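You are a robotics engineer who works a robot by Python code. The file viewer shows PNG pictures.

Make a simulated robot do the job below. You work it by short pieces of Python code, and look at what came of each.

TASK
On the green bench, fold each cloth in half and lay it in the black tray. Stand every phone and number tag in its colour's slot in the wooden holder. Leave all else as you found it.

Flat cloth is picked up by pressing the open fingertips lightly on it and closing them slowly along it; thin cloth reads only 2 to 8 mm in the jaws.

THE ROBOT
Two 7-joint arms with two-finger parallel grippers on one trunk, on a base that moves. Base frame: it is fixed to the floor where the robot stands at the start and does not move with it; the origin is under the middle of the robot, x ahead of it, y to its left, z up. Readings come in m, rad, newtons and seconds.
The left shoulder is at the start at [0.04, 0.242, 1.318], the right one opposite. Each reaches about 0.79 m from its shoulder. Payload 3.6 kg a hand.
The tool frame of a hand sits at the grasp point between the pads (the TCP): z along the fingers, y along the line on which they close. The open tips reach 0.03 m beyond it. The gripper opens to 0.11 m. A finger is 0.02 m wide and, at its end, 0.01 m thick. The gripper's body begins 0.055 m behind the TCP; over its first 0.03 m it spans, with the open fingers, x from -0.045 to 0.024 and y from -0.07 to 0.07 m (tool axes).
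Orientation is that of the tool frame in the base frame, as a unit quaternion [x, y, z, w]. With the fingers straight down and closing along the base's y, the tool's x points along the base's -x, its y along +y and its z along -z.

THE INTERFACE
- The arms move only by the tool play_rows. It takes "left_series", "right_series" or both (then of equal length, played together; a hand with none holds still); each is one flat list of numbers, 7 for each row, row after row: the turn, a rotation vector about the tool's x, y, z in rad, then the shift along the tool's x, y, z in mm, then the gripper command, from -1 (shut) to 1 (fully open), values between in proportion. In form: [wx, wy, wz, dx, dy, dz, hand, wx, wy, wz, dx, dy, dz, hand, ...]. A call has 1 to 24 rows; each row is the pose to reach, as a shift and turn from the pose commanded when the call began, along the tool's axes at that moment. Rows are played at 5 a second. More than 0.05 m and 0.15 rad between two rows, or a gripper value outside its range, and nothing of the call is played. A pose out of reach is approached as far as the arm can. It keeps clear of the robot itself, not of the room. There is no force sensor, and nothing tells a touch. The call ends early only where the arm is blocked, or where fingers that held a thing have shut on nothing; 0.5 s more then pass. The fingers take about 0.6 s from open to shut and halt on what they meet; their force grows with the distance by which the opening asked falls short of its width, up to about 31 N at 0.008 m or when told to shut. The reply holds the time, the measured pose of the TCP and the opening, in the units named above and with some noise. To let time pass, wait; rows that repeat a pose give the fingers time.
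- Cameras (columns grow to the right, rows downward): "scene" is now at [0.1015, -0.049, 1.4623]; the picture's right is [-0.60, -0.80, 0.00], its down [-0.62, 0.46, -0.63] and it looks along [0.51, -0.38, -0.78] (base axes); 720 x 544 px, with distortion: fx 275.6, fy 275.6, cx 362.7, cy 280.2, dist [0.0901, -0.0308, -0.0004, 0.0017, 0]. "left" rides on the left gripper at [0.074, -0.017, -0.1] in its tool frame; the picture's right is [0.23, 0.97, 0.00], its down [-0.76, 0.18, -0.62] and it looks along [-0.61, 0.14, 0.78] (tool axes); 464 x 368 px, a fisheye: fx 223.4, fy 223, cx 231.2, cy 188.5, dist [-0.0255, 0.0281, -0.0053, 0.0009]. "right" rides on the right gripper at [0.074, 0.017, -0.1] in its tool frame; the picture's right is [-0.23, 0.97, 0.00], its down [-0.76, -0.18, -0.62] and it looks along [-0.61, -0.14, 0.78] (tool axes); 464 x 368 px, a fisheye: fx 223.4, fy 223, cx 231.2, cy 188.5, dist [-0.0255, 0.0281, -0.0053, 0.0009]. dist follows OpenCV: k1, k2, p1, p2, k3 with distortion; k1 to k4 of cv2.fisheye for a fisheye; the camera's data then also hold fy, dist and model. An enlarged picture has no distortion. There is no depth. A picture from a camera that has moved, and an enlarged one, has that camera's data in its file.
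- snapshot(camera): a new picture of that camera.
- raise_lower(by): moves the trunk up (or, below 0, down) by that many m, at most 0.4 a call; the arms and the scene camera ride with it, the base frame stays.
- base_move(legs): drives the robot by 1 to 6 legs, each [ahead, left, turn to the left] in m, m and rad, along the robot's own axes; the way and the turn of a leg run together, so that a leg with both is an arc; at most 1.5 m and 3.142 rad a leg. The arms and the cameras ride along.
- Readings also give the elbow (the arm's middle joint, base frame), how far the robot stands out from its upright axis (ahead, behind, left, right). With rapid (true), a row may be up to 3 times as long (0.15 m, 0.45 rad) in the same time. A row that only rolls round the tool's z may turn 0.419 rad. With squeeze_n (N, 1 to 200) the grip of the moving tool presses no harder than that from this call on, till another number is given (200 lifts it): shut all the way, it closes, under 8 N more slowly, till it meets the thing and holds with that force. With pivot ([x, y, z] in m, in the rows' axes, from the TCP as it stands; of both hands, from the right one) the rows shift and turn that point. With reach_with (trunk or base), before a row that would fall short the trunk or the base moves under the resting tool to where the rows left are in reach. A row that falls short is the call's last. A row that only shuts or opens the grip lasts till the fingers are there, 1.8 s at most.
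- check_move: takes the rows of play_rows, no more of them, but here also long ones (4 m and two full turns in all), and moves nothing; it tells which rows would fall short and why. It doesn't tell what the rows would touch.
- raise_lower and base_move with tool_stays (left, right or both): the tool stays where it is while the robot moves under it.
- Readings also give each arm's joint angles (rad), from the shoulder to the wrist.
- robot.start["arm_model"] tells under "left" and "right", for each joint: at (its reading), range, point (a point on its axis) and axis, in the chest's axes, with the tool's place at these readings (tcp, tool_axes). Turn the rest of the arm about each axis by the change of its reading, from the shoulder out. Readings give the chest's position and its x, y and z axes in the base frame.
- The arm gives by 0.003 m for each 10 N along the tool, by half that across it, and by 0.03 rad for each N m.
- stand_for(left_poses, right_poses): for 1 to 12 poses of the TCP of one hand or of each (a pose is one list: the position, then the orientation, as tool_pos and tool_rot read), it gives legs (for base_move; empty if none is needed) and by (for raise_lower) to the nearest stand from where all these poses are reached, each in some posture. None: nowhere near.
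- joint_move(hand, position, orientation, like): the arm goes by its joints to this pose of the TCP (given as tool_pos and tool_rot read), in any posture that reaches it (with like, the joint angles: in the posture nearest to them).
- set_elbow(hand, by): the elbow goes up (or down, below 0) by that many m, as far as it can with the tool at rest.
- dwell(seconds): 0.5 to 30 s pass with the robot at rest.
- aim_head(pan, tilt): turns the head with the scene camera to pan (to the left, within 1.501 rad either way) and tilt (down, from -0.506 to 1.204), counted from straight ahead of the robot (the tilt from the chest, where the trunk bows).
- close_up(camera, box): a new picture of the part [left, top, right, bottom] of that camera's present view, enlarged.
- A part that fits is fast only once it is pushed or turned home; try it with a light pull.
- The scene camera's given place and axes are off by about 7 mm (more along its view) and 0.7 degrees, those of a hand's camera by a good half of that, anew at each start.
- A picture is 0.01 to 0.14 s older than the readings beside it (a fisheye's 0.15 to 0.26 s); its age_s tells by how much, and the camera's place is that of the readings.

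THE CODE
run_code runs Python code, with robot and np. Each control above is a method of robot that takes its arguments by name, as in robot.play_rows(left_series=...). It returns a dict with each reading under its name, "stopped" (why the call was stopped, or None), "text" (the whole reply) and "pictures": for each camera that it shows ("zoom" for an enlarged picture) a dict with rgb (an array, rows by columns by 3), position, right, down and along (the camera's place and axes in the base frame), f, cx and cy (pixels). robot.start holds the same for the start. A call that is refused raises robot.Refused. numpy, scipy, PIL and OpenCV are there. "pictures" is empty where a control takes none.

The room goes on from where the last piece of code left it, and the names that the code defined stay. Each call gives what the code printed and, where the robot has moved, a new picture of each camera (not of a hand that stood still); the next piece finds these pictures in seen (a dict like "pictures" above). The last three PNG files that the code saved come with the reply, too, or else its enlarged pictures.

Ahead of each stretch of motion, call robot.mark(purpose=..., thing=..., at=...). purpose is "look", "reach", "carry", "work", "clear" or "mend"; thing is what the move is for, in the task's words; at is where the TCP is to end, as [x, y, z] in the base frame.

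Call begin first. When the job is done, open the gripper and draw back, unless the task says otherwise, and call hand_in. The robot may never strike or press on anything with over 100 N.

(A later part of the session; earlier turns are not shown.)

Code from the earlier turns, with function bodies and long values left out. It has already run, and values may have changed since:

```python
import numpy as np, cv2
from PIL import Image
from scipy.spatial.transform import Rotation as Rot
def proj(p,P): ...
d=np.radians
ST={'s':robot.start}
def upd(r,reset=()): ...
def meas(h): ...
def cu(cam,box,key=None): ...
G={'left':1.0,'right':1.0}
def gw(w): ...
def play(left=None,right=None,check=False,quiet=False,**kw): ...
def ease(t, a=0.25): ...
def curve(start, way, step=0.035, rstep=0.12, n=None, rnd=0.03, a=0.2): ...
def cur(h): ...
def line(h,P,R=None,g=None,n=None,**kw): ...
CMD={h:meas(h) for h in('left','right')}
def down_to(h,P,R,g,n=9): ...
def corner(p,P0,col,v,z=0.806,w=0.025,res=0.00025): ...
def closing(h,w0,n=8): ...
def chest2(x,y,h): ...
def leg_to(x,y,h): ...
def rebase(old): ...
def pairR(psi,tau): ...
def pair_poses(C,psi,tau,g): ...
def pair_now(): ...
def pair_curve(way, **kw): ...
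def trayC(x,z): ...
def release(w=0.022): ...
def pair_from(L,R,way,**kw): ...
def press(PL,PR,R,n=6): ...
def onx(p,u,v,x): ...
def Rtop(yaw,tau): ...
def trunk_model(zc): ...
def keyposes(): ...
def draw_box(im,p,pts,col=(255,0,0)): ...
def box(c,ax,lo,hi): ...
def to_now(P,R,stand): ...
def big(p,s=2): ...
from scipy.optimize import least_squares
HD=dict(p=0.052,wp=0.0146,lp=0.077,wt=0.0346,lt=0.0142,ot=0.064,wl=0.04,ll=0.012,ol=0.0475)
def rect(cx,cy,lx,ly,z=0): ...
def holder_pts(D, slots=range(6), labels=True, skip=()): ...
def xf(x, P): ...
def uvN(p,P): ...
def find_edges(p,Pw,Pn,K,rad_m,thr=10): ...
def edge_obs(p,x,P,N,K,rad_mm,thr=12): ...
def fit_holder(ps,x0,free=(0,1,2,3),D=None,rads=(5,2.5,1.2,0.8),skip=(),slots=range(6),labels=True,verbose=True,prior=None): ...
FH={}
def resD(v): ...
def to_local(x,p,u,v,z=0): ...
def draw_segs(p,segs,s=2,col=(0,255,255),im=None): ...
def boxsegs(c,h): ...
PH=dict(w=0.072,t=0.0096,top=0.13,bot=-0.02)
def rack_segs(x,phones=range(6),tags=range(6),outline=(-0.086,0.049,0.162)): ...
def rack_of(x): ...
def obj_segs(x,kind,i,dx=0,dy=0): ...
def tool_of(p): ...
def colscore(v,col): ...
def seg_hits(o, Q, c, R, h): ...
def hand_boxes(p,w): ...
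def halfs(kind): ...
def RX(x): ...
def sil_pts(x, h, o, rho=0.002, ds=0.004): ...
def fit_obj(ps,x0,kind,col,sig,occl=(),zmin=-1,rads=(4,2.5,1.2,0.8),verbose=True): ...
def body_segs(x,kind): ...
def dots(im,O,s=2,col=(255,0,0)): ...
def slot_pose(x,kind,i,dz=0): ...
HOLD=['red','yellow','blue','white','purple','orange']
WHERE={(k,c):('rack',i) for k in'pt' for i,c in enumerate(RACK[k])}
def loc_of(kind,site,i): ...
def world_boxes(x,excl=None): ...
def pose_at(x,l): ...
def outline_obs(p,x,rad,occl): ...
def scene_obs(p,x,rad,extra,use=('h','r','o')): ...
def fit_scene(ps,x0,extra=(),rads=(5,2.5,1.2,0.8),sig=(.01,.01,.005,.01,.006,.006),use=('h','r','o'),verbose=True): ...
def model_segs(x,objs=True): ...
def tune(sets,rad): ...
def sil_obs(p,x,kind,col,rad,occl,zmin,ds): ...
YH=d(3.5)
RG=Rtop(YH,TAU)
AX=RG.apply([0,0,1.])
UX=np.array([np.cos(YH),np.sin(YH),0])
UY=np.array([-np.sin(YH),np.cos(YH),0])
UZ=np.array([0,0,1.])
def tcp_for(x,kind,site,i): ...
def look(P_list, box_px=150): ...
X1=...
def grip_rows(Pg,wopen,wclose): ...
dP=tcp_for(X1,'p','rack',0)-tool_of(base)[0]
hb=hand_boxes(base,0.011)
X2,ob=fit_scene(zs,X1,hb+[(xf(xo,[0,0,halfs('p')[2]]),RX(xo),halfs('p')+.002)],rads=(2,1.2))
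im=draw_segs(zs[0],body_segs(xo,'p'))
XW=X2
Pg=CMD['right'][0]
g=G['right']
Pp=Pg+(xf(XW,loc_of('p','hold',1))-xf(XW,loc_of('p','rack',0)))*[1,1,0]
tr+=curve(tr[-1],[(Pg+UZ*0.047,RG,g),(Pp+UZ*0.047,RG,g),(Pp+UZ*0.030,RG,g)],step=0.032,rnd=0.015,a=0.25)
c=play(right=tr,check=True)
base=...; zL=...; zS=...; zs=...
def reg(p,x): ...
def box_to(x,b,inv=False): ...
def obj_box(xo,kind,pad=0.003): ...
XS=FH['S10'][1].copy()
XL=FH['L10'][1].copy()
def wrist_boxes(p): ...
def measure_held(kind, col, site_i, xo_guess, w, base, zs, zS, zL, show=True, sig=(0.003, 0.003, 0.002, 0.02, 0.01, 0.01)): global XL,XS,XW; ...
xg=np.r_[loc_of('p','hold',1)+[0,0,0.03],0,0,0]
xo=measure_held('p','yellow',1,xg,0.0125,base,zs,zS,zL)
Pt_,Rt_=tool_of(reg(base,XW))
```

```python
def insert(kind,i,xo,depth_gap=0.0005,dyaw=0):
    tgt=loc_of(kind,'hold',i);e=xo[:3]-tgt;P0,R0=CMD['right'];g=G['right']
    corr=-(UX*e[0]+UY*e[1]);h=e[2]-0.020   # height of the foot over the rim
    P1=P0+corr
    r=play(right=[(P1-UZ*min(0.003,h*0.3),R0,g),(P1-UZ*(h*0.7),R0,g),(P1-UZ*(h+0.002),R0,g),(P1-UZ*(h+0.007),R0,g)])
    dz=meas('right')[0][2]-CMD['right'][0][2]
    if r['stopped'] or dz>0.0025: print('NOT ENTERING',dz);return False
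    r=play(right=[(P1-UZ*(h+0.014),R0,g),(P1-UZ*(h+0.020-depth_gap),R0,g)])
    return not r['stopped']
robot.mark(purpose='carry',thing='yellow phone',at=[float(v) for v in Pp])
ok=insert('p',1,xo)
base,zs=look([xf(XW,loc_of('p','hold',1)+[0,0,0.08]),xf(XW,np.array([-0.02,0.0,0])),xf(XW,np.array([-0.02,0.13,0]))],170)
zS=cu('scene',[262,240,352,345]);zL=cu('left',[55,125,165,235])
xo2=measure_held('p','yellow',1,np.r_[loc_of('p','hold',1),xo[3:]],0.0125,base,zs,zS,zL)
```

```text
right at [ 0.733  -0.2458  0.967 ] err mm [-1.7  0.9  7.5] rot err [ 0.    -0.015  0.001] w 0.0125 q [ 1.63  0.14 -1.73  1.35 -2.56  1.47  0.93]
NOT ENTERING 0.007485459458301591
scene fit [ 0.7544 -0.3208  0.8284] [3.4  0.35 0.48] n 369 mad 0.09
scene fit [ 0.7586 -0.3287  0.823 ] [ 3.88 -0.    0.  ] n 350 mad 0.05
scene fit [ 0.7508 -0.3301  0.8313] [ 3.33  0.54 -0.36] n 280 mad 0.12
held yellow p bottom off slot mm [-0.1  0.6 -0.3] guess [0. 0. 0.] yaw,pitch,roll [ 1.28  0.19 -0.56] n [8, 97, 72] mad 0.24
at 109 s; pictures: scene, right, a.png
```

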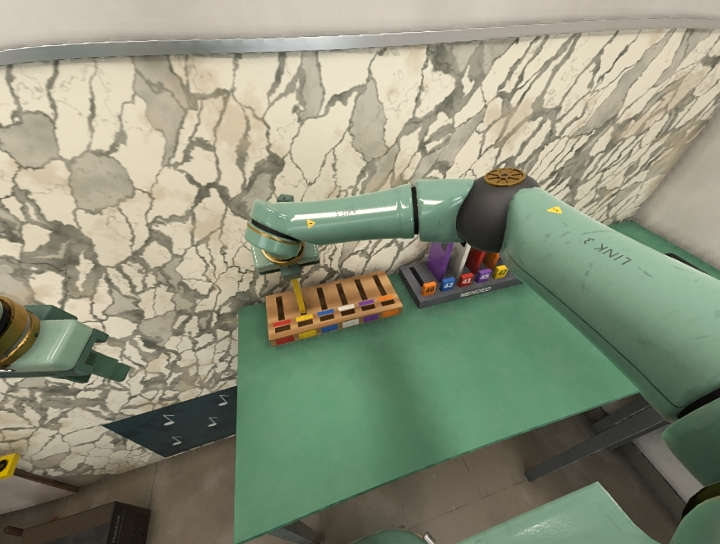

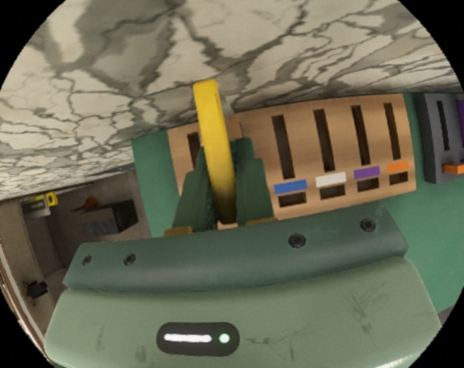

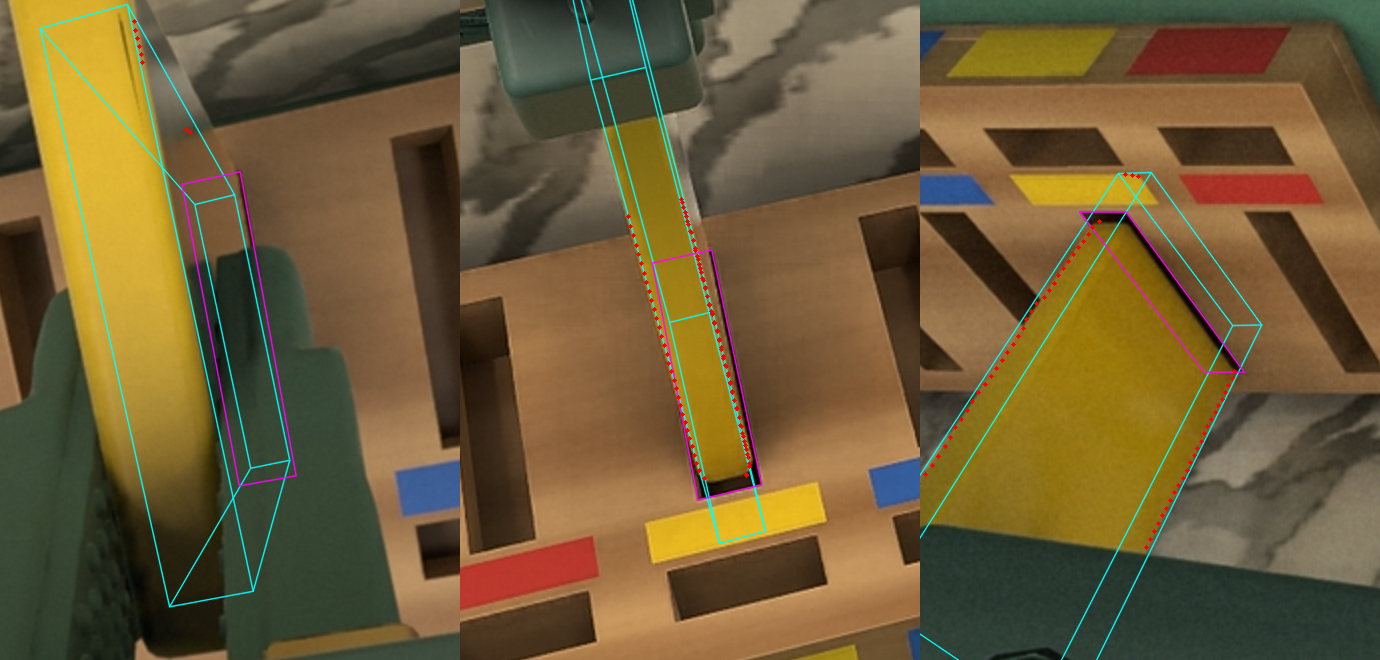

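```python
xo2=measure_held('p','yellow',1,np.r_[loc_of('p','hold',1)+[0,0,0.020],xo[3:]],0.0125,base,zs,zS,zL,show=False)
def zoom_at(cam,x,l,h):
    p=robot.snapshot(camera=cam)['pictures'][cam];u,v=proj(p,xf(x,np.array(l)));return cu(cam,[u-h,v-h,u+h,v+h])
y1=loc_of('p','hold',1)[1]
a=zoom_at('scene',XS,[-0.005,y1,0.005],22);b=zoom_at('left',XL,[0,y1,0.003],25);c=zoom_at('right',XW,[0.03,y1,0.0],25)
for p,x,n in((a,XS,'a'),(b,XL,'b'),(c,XW,'c')):
    im=big(p,2)
    for q in rect(0,y1,HD['lp'],HD['wp']):
        u=(proj(p,xf(x,q[0]))+0.5)*2-0.5;cv2.circle(im,tuple(int(round(v)) for v in u),3,(255,0,255),-1)
    Image.fromarray(im).save(n+'.png')
```

```text
scene fit [ 0.7544 -0.3208  0.8284] [3.41 0.27 0.47] n 363 mad 0.10
scene fit [ 0.7586 -0.3287  0.823 ] [ 3.89 -0.01  0.01] n 350 mad 0.06
scene fit [ 0.7508 -0.3301  0.8314] [ 3.34  0.53 -0.35] n 273 mad 0.12
held yellow p bottom off slot mm [ 0.9  0.4 21.2] guess [ 0.  0. 20.] yaw,pitch,roll [ 0.39 -0.03 -0.31] n [31, 97, 96] mad 0.25
at 109 s; pictures: a.png, b.png, c.png
```

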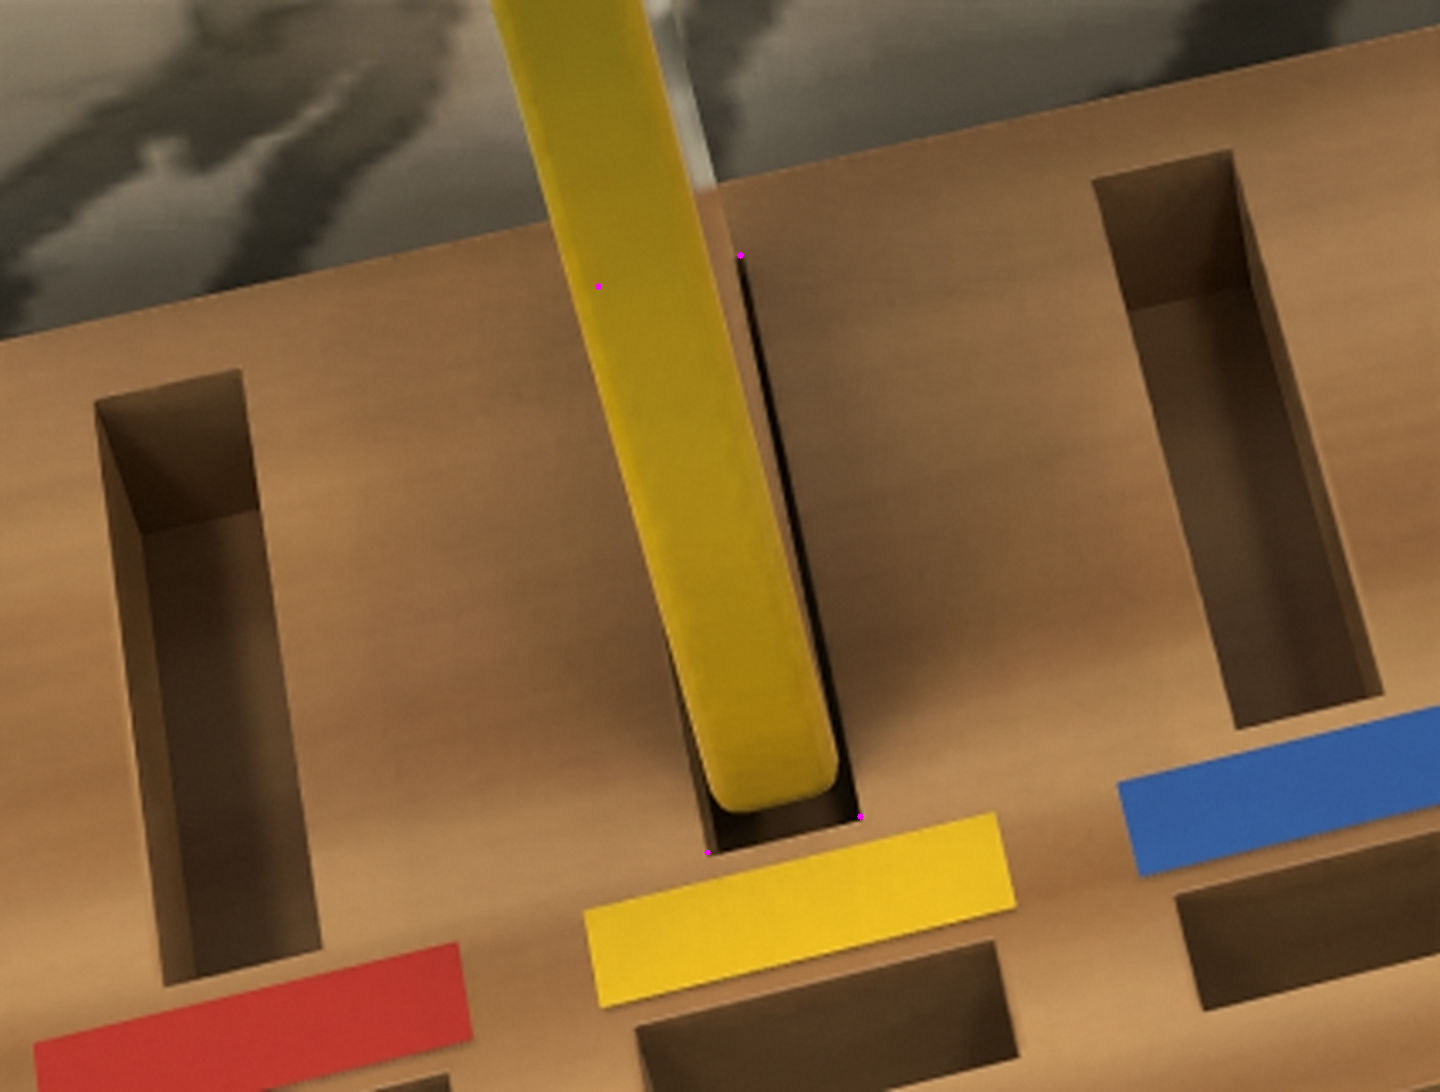

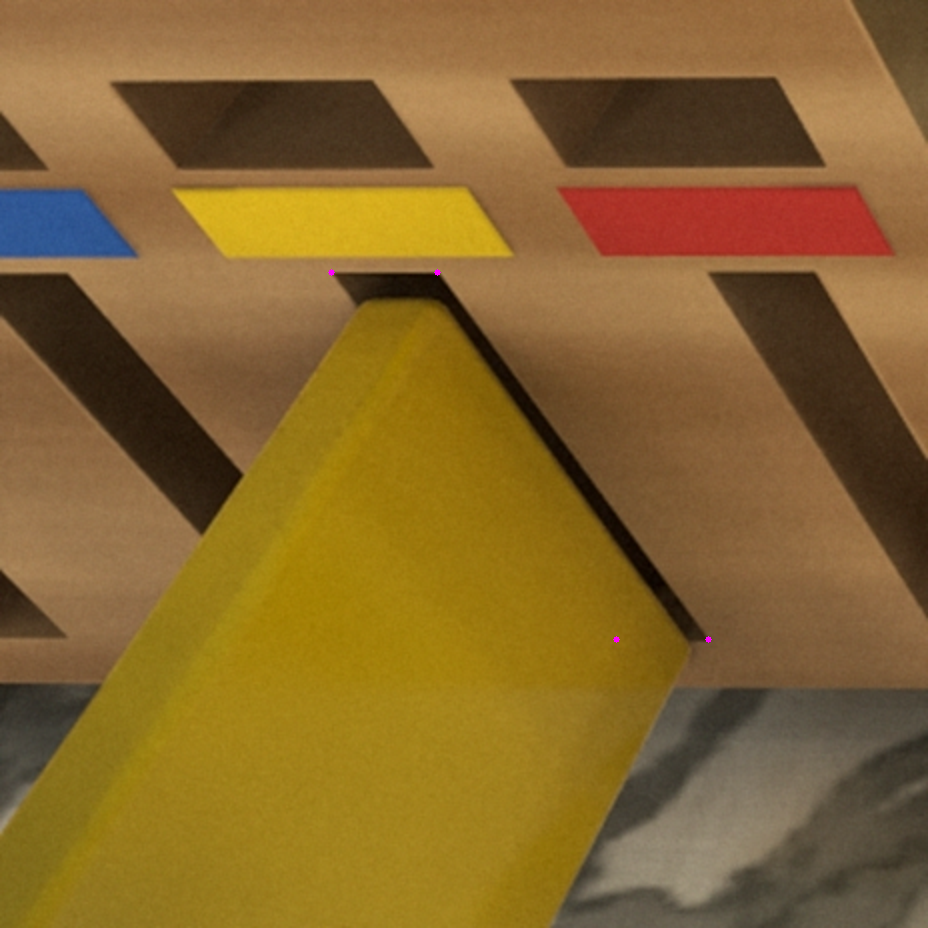

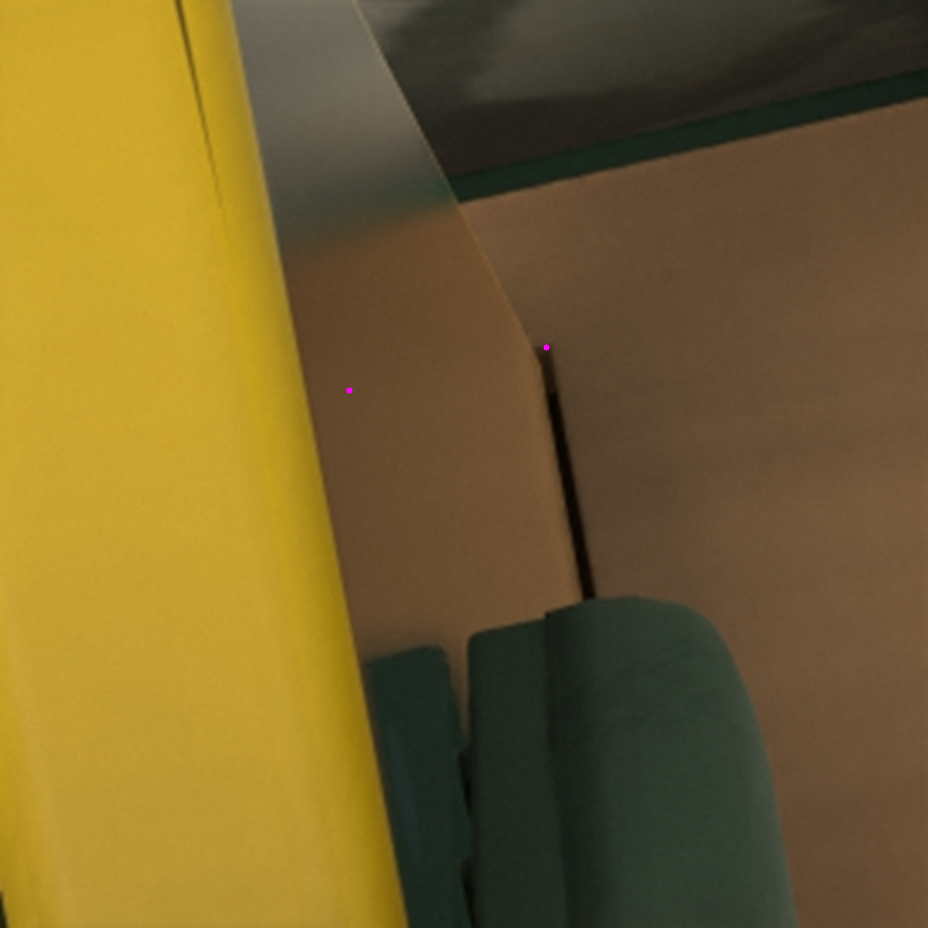

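```python
PH.update(w=0.074,t=0.0118)
robot.mark(purpose='mend',thing='yellow phone',at=[float(v) for v in Pp])
P0,R0=CMD['right']
r=play(right=[(P0+UZ*0.006,R0,g),(P0+UZ*0.0105-UX*0.001,R0,g),(P0+UZ*0.011-UX*0.0022,R0,g)])
def three(kind,i):
    y=loc_of(kind,'hold',i)
    base,zs=look([xf(XW,y+[0,0,0.08 if kind=='p' else 0.04]),xf(XW,np.array([-0.02,np.clip(y[1]-0.08,-0.2,0.1),0])),xf(XW,np.array([-0.02,np.clip(y[1]+0.08,-0.1,0.12),0]))],170)
    zS=zoom_at('scene',XS,[-0.03,y[1],0.02],48);zL=zoom_at('left',XL,[-0.02,y[1],0.02],50)
    return base,zs,zS,zL
base,zs,zS,zL=three('p',1)
xo=measure_held('p','yellow',1,np.r_[loc_of('p','hold',1)+[0,0,0.024],0,0,0],0.0125,base,zs,zS,zL,show=False)
Pt_,Rt_=tool_of(reg(base,XW));print('by grasp-time offset',(Pt_+Rt_.apply([-0.0536,-0.0021,0.1269])-loc_of('p','hold',1))*1000)
a=zoom_at('scene',XS,[-0.005,y1,0.005],22);b=zoom_at('left',XL,[0,y1,0.003],25);c=zoom_at('right',XW,[0.03,y1,0.0],25)
for p,x,n in((b,XL,'b'),(c,XW,'c')):
    im=draw_segs(reg(p,x),body_segs(xo,'p'));im=draw_segs(reg(p,x),rect(0,y1,HD['lp'],HD['wp']),col=(255,0,255),im=im)
    Image.fromarray(im).save(n+'.png')
```

```text
right at [ 0.7329 -0.2461  0.9705] err mm [ 0.4  0.8 -0. ] rot err [-0.002  0.002  0.   ] w 0.0125 q [ 1.64  0.14 -1.72  1.35 -2.54  1.48  0.92]
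scene fit [ 0.7524 -0.3211  0.8313] [3.4  0.7  0.42] n 384 mad 0.10
scene fit [ 0.7586 -0.3287  0.823 ] [3.88 0.   0.  ] n 304 mad 0.06
scene fit [ 0.751  -0.3306  0.8322] [ 3.33  0.5  -0.34] n 298 mad 0.11
held yellow p bottom off slot mm [ 1.4 -0.7 20.9] guess [ 0.  0. 24.] yaw,pitch,roll [-0.42  0.13 -0.57] n [31, 57, 96] mad 0.18
by grasp-time offset [ 2.0576  0.0837 21.992 ]
at 110 s; pictures: scene, right, b.png, c.png
```

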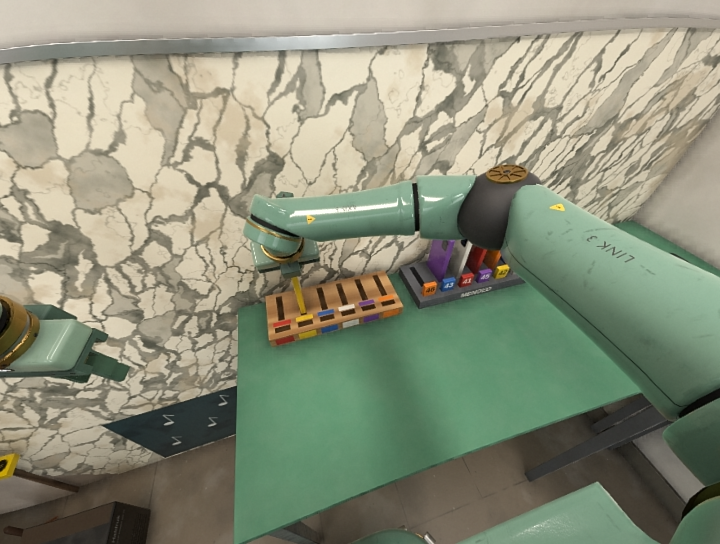

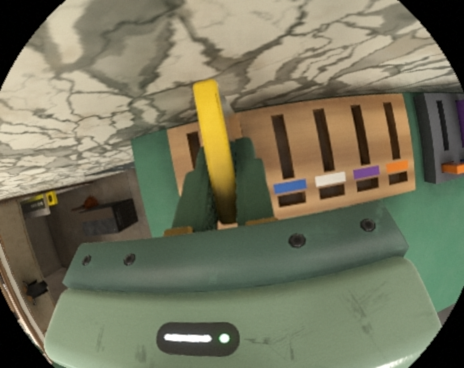

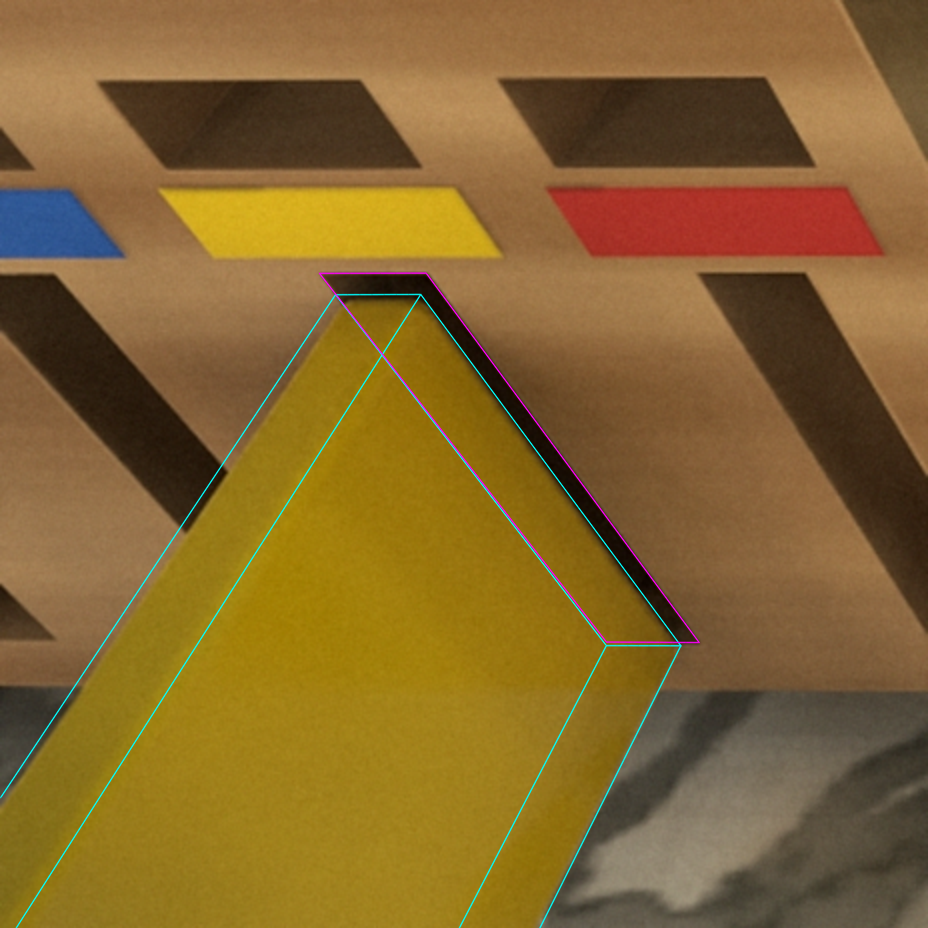

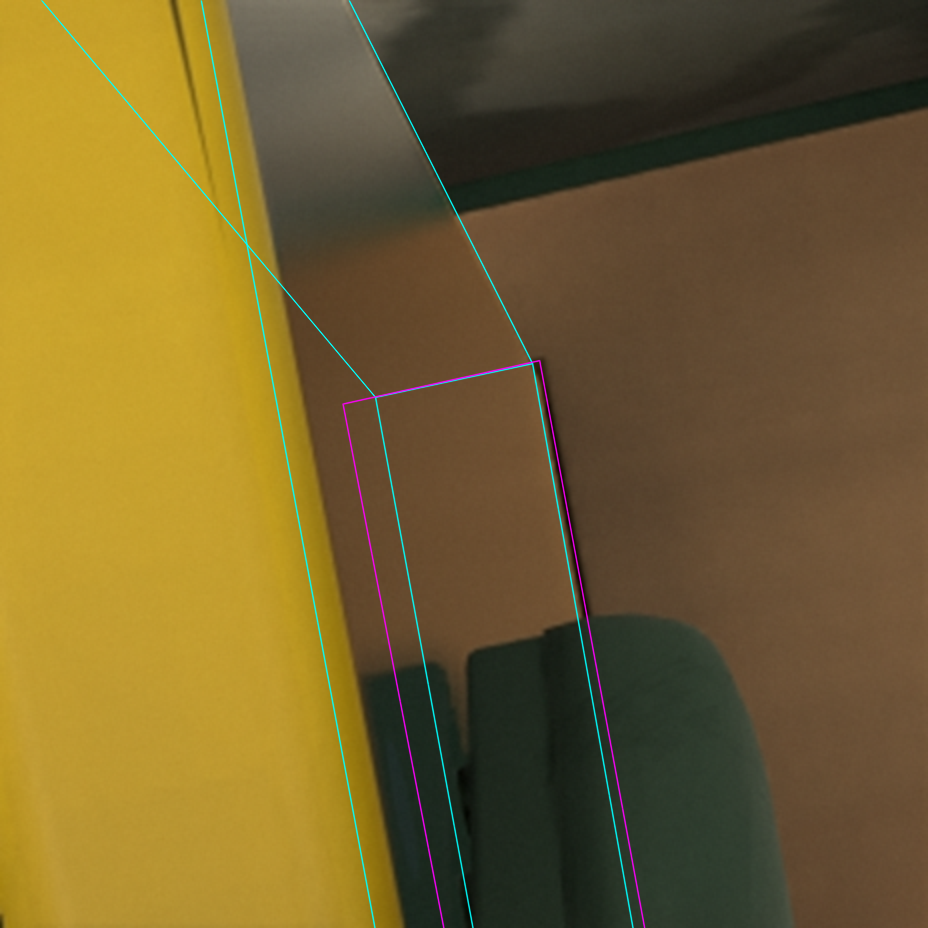

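```python
print([p.get('age_s') for p in zs],zS.get('age_s'),zL.get('age_s'),ST['s']['t'])
a=robot.snapshot(camera='right');print(a['text'],a['pictures']['right']['age_s'],a.get('t'))
base,zs,zS,zL=three('p',1)
print([p.get('age_s') for p in zs],zS.get('age_s'),zL.get('age_s'))
xo=measure_held('p','yellow',1,np.r_[loc_of('p','hold',1)+[0,0,0.023],0,0,0],0.0125,base,zs,zS,zL,show=True)
Pt_,Rt_=tool_of(reg(base,XW));print('by grasp-time offset',(Pt_+Rt_.apply([-0.0536,-0.0021,0.1269])-loc_of('p','hold',1))*1000)
```

```text
[0.238, 0.238, 0.238] 0.019 0.236 109.6
taken 0.238 None
[0.238, 0.238, 0.238] 0.019 0.236
scene fit [ 0.7525 -0.3211  0.8314] [3.38 0.85 0.43] n 382 mad 0.10
scene fit [ 0.7586 -0.3287  0.823 ] [ 3.88  0.01 -0.  ] n 304 mad 0.06
scene fit [ 0.7509 -0.3305  0.8322] [ 3.34  0.51 -0.34] n 300 mad 0.12
held yellow p bottom off slot mm [ 1.5 -0.8 20.9] guess [ 0.  0. 23.] yaw,pitch,roll [-0.46 -0.07 -0.62] n [28, 57, 96] mad 0.19
by grasp-time offset [ 1.9601  0.0804 21.9751]
at 110 s; pictures: a.png
```

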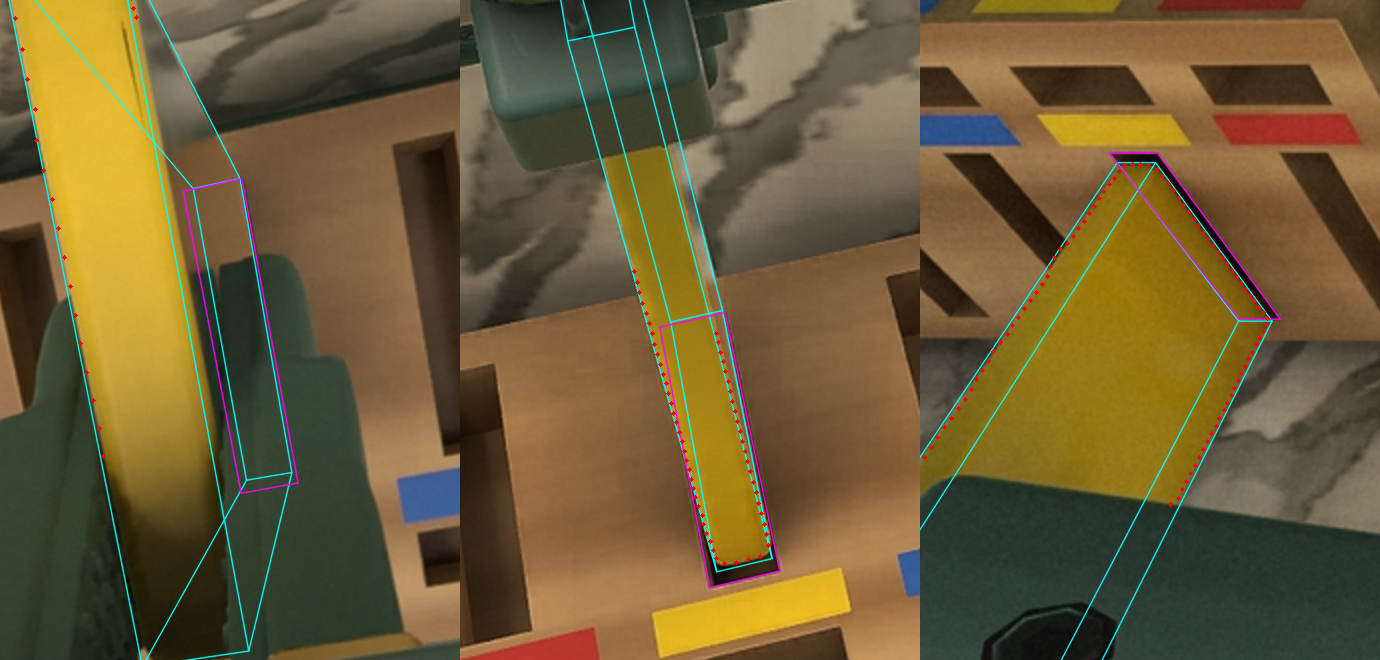

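```python
r=upd(robot.dwell(seconds=0.5));print(meas('right')[0],r['right_joint angles'])
base,zs,zS,zL=three('p',1)
xo=measure_held('p','yellow',1,np.r_[loc_of('p','hold',1)+[0,0,0.023],0,0,0],0.0125,base,zs,zS,zL,show=True)
Pt_,Rt_=tool_of(reg(base,XW));print('by grasp-time offset',(Pt_+Rt_.apply([-0.0536,-0.0021,0.1269])-loc_of('p','hold',1))*1000)
```

```text
[ 0.7331 -0.2459  0.9707] [1.637, 0.145, -1.724, 1.349, -2.539, 1.482, 0.916]
scene fit [ 0.7543 -0.3206  0.8287] [3.42 0.68 0.54] n 397 mad 0.10
scene fit [ 0.7586 -0.3287  0.823 ] [ 3.88  0.01 -0.  ] n 304 mad 0.06
scene fit [ 0.751  -0.3301  0.8315] [ 3.35  0.53 -0.33] n 301 mad 0.12
held yellow p bottom off slot mm [ 0.2 -1.1 22.9] guess [ 0.  0. 23.] yaw,pitch,roll [-0.74 -0.01 -0.82] n [31, 53, 95] mad 0.20
by grasp-time offset [ 0.2758 -0.0039 24.5442]
at 110 s; pictures: scene, a.png
```

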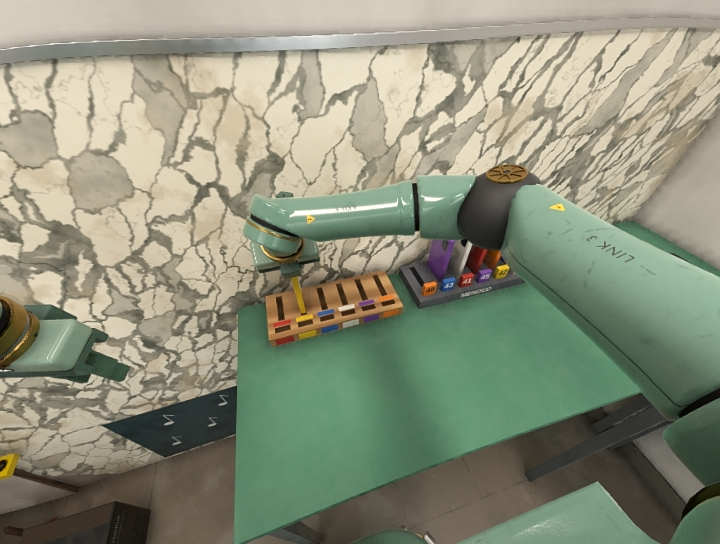

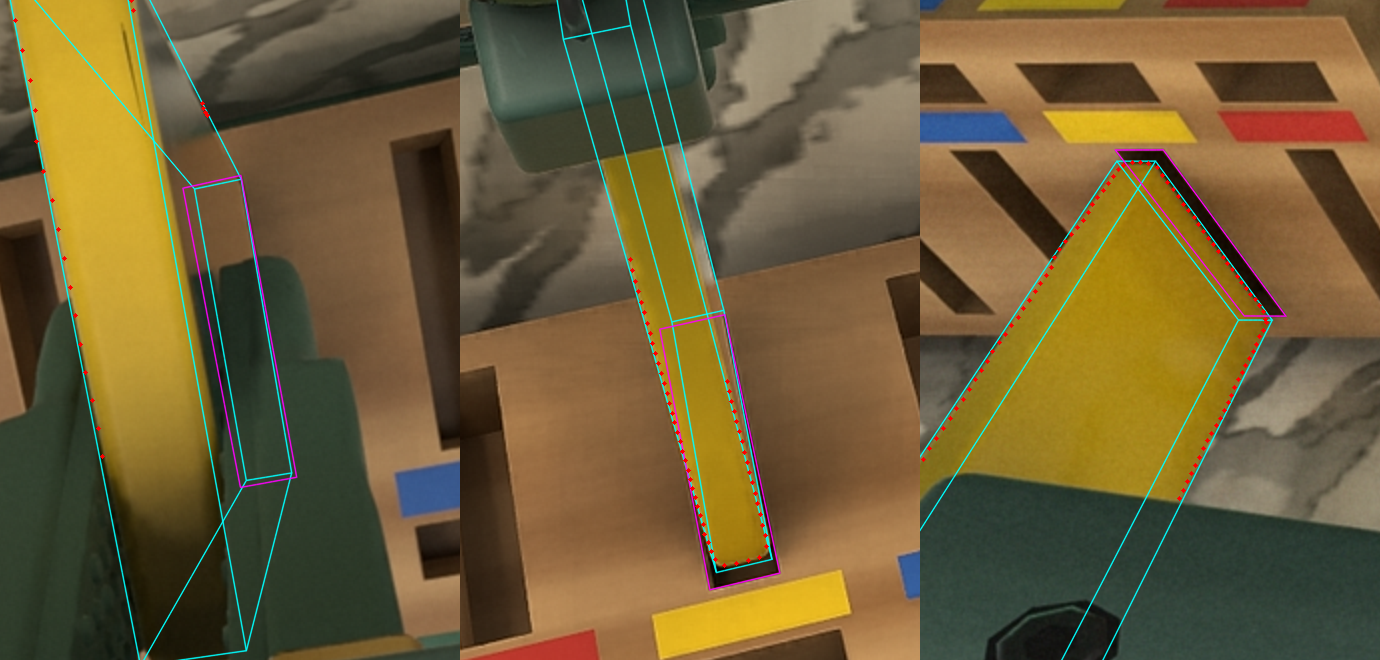

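```python
a=zoom_at('scene',XS,[-0.005,y1,0.005],22);c=zoom_at('right',XW,[0.03,y1,0.0],25)
xq=np.r_[loc_of('p','hold',1)+[0,0,0.0235],0,0,0]
for p,x,n in((a,XS,'a'),(c,XW,'c')):
    im=big(p,2).copy();q=reg(p,x)
    for s_ in rect(0,y1,PH['w'],PH['t'],0.0035):
        u=(proj(q,s_[0])+0.5)*2-0.5;cv2.circle(im,tuple(int(round(v)) for v in u),2,(0,255,255),-1)
    for s_ in rect(0,y1,HD['lp'],HD['wp']):
        u=(proj(q,s_[0])+0.5)*2-0.5;cv2.circle(im,tuple(int(round(v)) for v in u),2,(255,0,255),-1)
    Image.fromarray(im[150:950,400:1000] if n=='a' else im[200:800,250:750]).save(n+'.png')
```

```text
at 110 s; pictures: a.png, c.png
```

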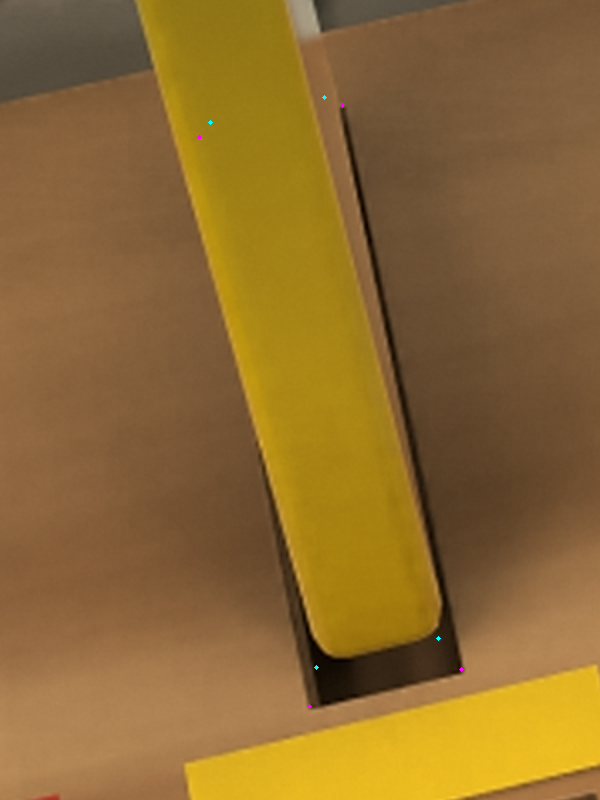

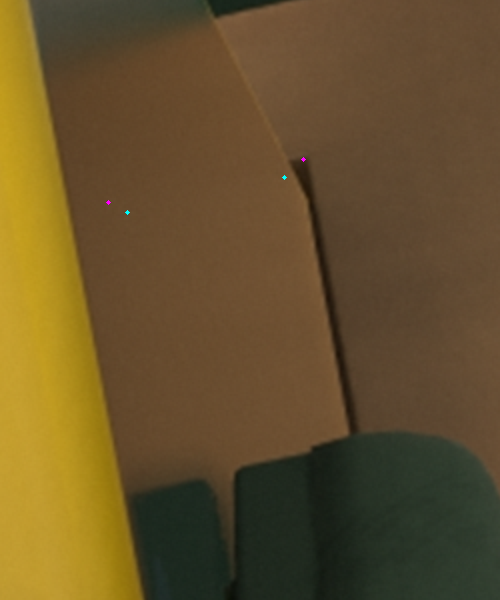

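```python
PH.update(t=0.0124)
robot.mark(purpose='carry',thing='yellow phone',at=[0.733,-0.245,0.947])
def insert(kind,i,e,depth_gap=0.0005):
    # e: foot minus its seat, in the holder's axes
    P0,R0=CMD['right'];g=G['right'];h=e[2]-0.020;P1=P0-(UX*e[0]+UY*e[1])
    rows=[(P1-UZ*h*0.25,R0,g)]+([(P1-UZ*h*0.7,R0,g)] if h>0.005 else [])+[(P1-UZ*(h+0.0005),R0,g),(P1-UZ*(h+0.005),R0,g)]
    r=play(right=rows);dz=meas('right')[0][2]-CMD['right'][0][2]
    if r['stopped'] or dz>0.0022: print('NOT ENTERING',dz);return False
    r=play(right=[(P1-UZ*(h+0.012),R0,g),(P1-UZ*(h+0.018),R0,g),(P1-UZ*(h+0.020-depth_gap),R0,g)])
    return not r['stopped']
ok=insert('p',1,np.array([0.0001,-0.0007,0.0235]));print(ok)
zS=zoom_at('scene',XS,[-0.03,y1,0.02],40)
```

```text
right at [ 0.7327 -0.2453  0.9623] err mm [0.3 0.9 0.3] rot err [-0.002  0.002  0.   ] w 0.0125 q [ 1.62  0.14 -1.73  1.34 -2.55  1.47  0.92]
right at [ 0.7326 -0.2455  0.9469] err mm [ 0.2  0.7 -0.6] rot err [-0.002  0.002  0.   ] w 0.0125 q [ 1.59  0.14 -1.74  1.33 -2.57  1.45  0.94]
True
at 112 s; pictures: scene, right, 245_zoom.png
```

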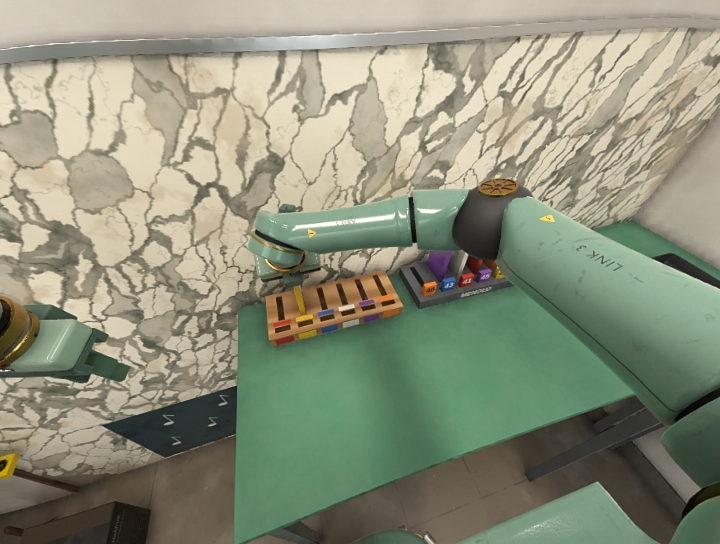

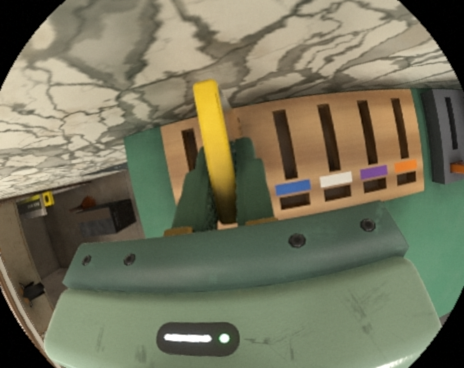

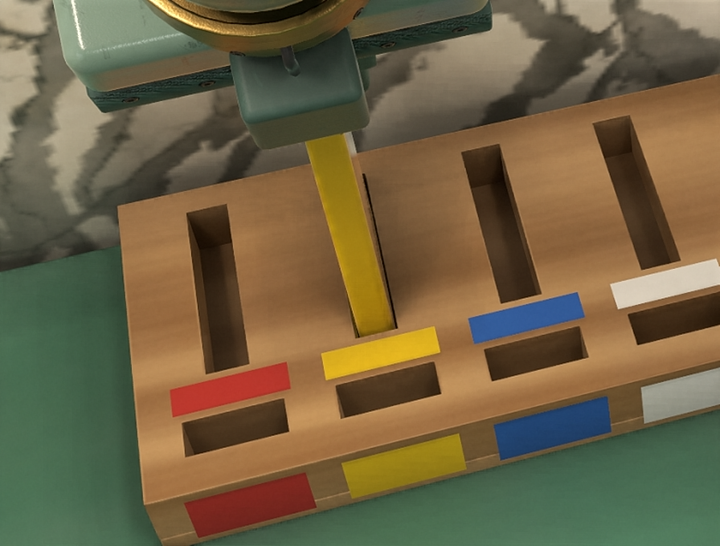

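```python
OBS=[(-0.246,np.array([0.7543,-0.3206,0.8287,d(3.42),d(0.5),d(0.5)])),(-0.565,np.array([0.7581,-0.322,0.8316,d(3.37),d(0.33),d(0.33)]))]
def predict(kind,site,i,obs=None):
    # where this slot appears (in told coordinates) from the nearest earlier looks
    obs=obs or OBS;l=loc_of(kind,site,i);y=xf(obs[0][1],l)[1];ys=np.array([o[0] for o in obs])
    # offset of each look = apparent place of the model near that look, minus a fixed reference
    ref=np.array([0.756,-0.321,0.830,d(3.4),0,0]);D=[]
    for yo,xo_ in obs:
        lo=np.array([l[0],(yo+0.321)/np.cos(d(3.4)),0.05 if kind=='p' else 0.0]);D.append(xf(xo_,lo)-xf(ref,lo))
    D=np.array(D);w=np.exp(-0.5*((ys-y)/0.12)**2)+1e-3;A=np.c_[np.ones(len(ys)),ys-y]
    co=np.linalg.solve(A.T@(A*w[:,None])+np.diag([0,1e-5]),A.T@(D*w[:,None]));x=ref.copy();x[:3]+=co[0];return x
def settle(): return upd(robot.dwell(seconds=0.5))
def next_pick(kind,col,seat=0.0,back=0.078,wopen=0.030,wclose=0.0,wrel=0.028):
    i=WHERE[(kind,col)][1];xp=predict(kind,'rack',i);Pg=tcp_for(xp,kind,'rack',i)
    P0,R0=CMD['right'];P0=P0-UZ*seat;g=G['right']
    rel=([(P0,R0,g)] if seat else [])+[(P0,R0,gw(wrel-0.006)),(P0,R0,gw(wrel))]
    up=curve(rel[-1],[(P0-AX*back,RG,gw(wopen)),(Pg-AX*back,RG,gw(wopen)),(Pg,RG,gw(wopen))],step=0.036,rnd=0.018,a=0.2)
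    k=int(np.argmax([np.linalg.norm(t[0]-P0)>back for t in up]))+1
    close=[(Pg,RG,gw(wopen-0.003)),(Pg,RG,gw((wopen+wclose)/2+0.002)),(Pg,RG,gw(wclose)),(Pg,RG,gw(wclose))]
    c=play(right=rel+up,check=True)
    if not c.startswith('every'): print(c);return None
    return rel+up[:k],up[k:]+close,Pg,xp
def in_hand(kind,col,xp,w):
    global XW
    i=WHERE[(kind,col)][1];l=loc_of(kind,'rack',i);WHERE[(kind,col)]=('hand',i)
    base,zs=look([xf(xp,l+[0,0,0.1 if kind=='p' else 0.05]),xf(xp,l+[-0.03,0.13,0.02]),xf(xp,l+[-0.03,-0.09,0.06])],190)
    x,ob=fit_scene(zs,xp+[0,0,0,0,d(0.4),d(0.4)],hand_boxes(base,w)+[obj_box(pose_at(xp,l),kind)],rads=(4,2,1.2))
    P,R=tool_of(base);xo=pose_at(x,l);ih=R.inv().apply(xo[:3]-P);print('foot in tool',ih,'top',R.inv().apply(xf(xo,[0,0,2*halfs(kind)[2]])-P))
    im=draw_segs(zs[0],body_segs(xo,kind)+model_segs(x))
    for a in ob[0]: dots(im,a[1])
    Image.fromarray(im).save('a.png');return x,ih,base,zs
WHERE[('p','yellow')]=('hold',1)
t1,t2,Pg,xp=next_pick('p','purple',seat=0.002);print(len(t1),len(t2),Pg)
robot.mark(purpose='clear',thing='yellow phone',at=[float(v) for v in t1[-1][0]])
# one flowing call where it fits
if len(t1)+len(t2)<=24: r=play(right=t1+t2)
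else:
    r=play(right=t1[:-1]);robot.mark(purpose='reach',thing='purple phone',at=[float(v) for v in Pg]);r=play(right=t1[-1:]+t2)
X,IH,base,zs=in_hand('p','purple',xp,0.0125)
zS=zoom_at('scene',XS,[-0.03,0,0.05],80)
```

```text
8 18 [ 0.7577 -0.6166  0.9473]
right at [ 0.6973 -0.2509  1.0067] err mm [-0.3  0.2  0.5] rot err [-0.002 -0.001  0.002] w 0.0285 q [ 1.72  0.21 -1.72  1.56 -2.54  1.59  0.98]
right at [ 0.7571 -0.6161  0.9469] err mm [-0.6  0.5 -0.4] rot err [-0.001 -0.001  0.003] w 0.0125 q [ 1.58  1.03 -1.7   1.56 -2.26  1.06  0.42]
scene fit [ 0.7585 -0.3217  0.8316] [3.38 0.39 0.39] n 532 mad 0.23
foot in tool [-0.0529 -0.0019  0.1284] top [ 0.0256 -0.0005 -0.0052]
at 119 s; pictures: scene, right, a.png
```

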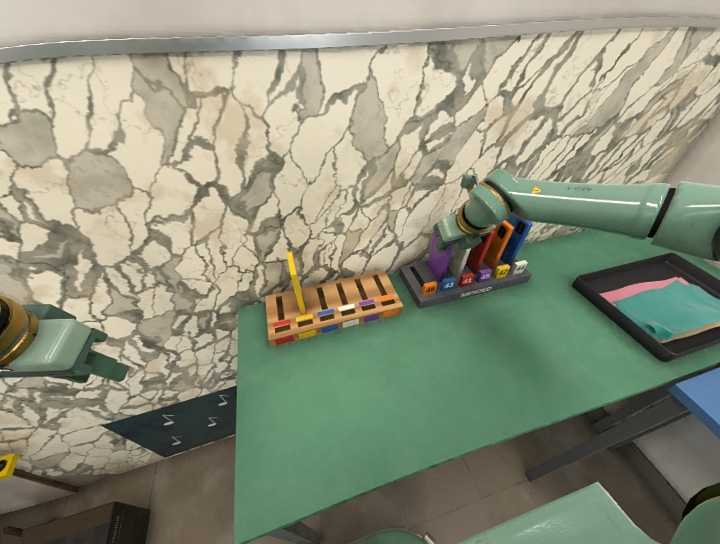

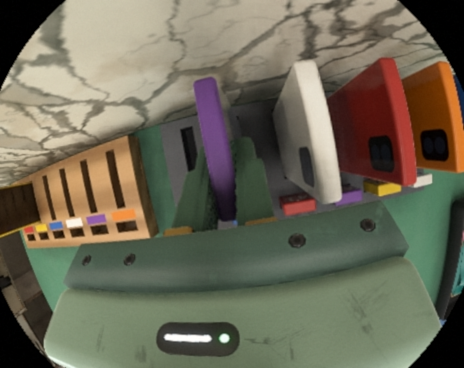

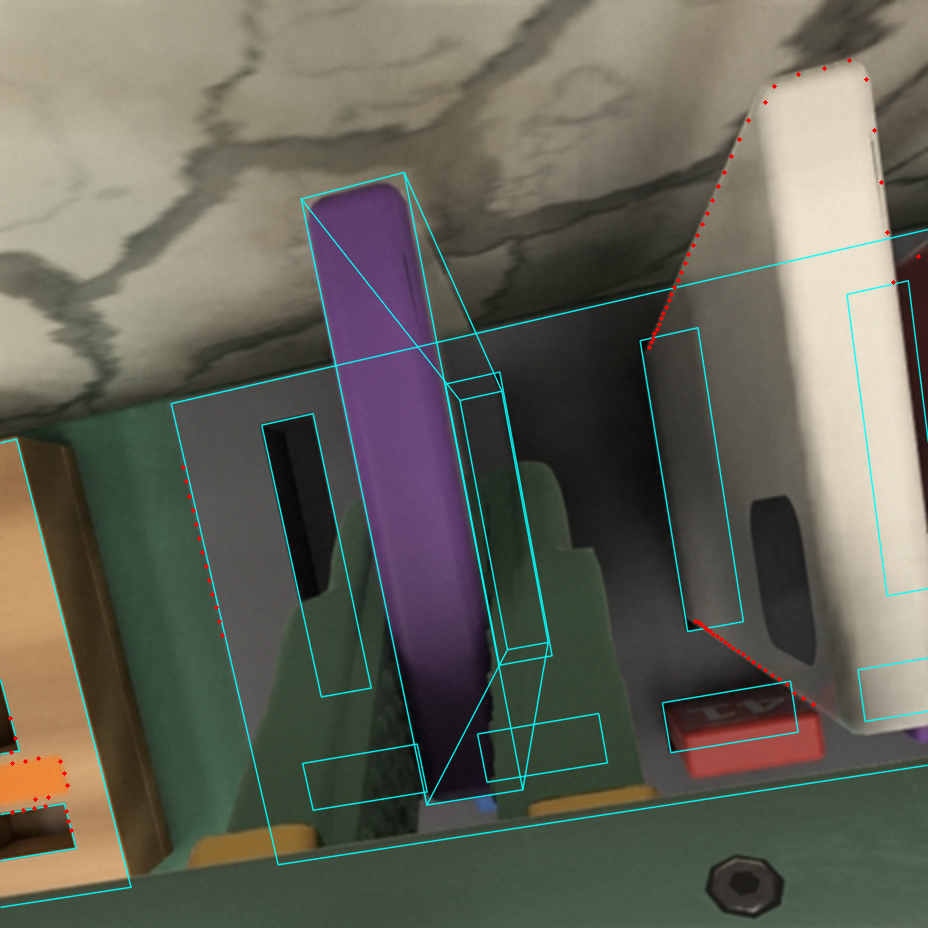

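```python
OBS.append((-0.616,X.copy()))
FOOTY={'p':-0.0015}
def carry(kind,col,ih,hover=0.005,detour=None):
    j=HOLD.index(col);xp=predict(kind,'hold',j);Pg,R0=CMD['right'];g=G['right']
    foot=np.array([ih[0],FOOTY.get(kind,ih[1]),ih[2]])
    Pp=xf(xp,loc_of(kind,'hold',j))-RG.apply(foot)+TRIM[kind]
    tr=curve(cur('right'),[(Pg+UZ*0.040,RG,g)],n=4,a=0.4)[:-1]
    way=detour(Pg,Pp) if detour else [Pg+UZ*0.044,Pp+UZ*0.044]
    tr+=curve(tr[-1],[(w,RG,g) for w in way]+[(Pp+UZ*(0.020+hover),RG,g)],step=0.034,rnd=0.015,a=0.25)
    c=play(right=tr,check=True);print(len(tr),c,Pp)
    if not c.startswith('every'): return None
    robot.mark(purpose='carry',thing=col+(' phone' if kind=='p' else ' number tag'),at=[float(v) for v in Pp])
    r=play(right=tr);settle();return foot,xp
TRIM={'p':np.zeros(3),'t':np.zeros(3)}
def check_foot(kind,col,foot,xp,w):
    global XW,XS
    j=HOLD.index(col);l=loc_of(kind,'hold',j)
    base,zs=look([xf(xp,l+[0,0,0.08 if kind=='p' else 0.04]),xf(xp,np.array([-0.02,np.clip(l[1]-0.08,-0.2,0.1),0])),xf(xp,np.array([-0.02,np.clip(l[1]+0.08,-0.1,0.12),0]))],170)
    hb=hand_boxes(base,w);xg=np.r_[l+[0,0,0.025],0,0,0]
    XW,ob=fit_scene(zs,xp+[0,0,0,0,d(0.45),d(0.45)],hb+[box_to(xp,obj_box(xg,kind,0.006))],rads=(4,2,1.2),use=('h','r'))
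    P,R=tool_of(reg(base,XW));e=P+R.apply(foot)-l
    Rr=R*RG.inv()*Rot.from_euler('z',YH);print('foot off seat mm',np.round(e*1000,2),'hand yaw/pitch/roll vs holder',np.round(Rr.as_euler('ZYX',degrees=True),2))
    xo=np.r_[l+e,0,0,0];ex=[box_to(XW,b,True) for b in hb+wrist_boxes(base)]+[obj_box(xo,kind,0.005)]
    zS=zoom_at('scene',XS,[-0.03,l[1],0.02],55)
    XS,_=fit_scene([zS],XS,[box_to(XS,b) for b in ex],rads=(2,1.2),use=('h',),sig=(.002,.002,.001,.002,.002,.002))
    h=halfs(kind);sl=(HD['lp'],HD['wp']) if kind=='p' else (HD['lt'],HD['wt'])
    a=zoom_at('scene',XS,[l[0]-(0.012 if kind=='p' else 0),l[1],0.008],20);c=zoom_at('right',XW,[l[0]+(0.03 if kind=='p' else 0),l[1],0.0],25 if kind=='p' else 40)
    ims=[]
    for p,x,s in((a,XS,1),(c,XW,1)):
        q=reg(p,x);s=2;im=big(p,s).copy()
        for zz,dims,cc,cen in((xo[2],(2*h[0],2*h[1]),(0,255,255),xo),(0,sl,(255,0,255),l)):
            for s_ in rect(cen[0],cen[1],*dims,zz):
                u=(proj(q,s_[0])+0.5)*s-0.5;cv2.circle(im,tuple(int(round(v)) for v in u),2,cc,-1)
        cy,cx=im.shape[0]//2,im.shape[1]//2;ims.append(im[cy-430:cy+430,cx-300:cx+300])
    Image.fromarray(np.hstack(ims)).save('a.png');return e,base,zs
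foot,xp=carry('p','purple',IH)
e,base,zs=check_foot('p','purple',foot,xp,0.0125)
```

```text
13 every row is in reach [ 0.7428 -0.402   0.9473]
right at [ 0.7429 -0.4012  0.9719] err mm [ 0.1  0.8 -0.4] rot err [-0.002  0.003  0.   ] w 0.0125 q [ 1.68  0.59 -1.76  1.64 -2.49  1.36  0.84]
scene fit [ 0.7562 -0.321   0.83  ] [3.47 0.49 0.35] n 269 mad 0.09
foot off seat mm [-0.1   0.2  25.27] hand yaw/pitch/roll vs holder [ 0.21 -0.33 -0.48]
scene fit [ 0.7585 -0.3287  0.8232] [ 3.89  0.02 -0.01] n 313 mad 0.05
at 122 s; pictures: scene, right, a.png
```

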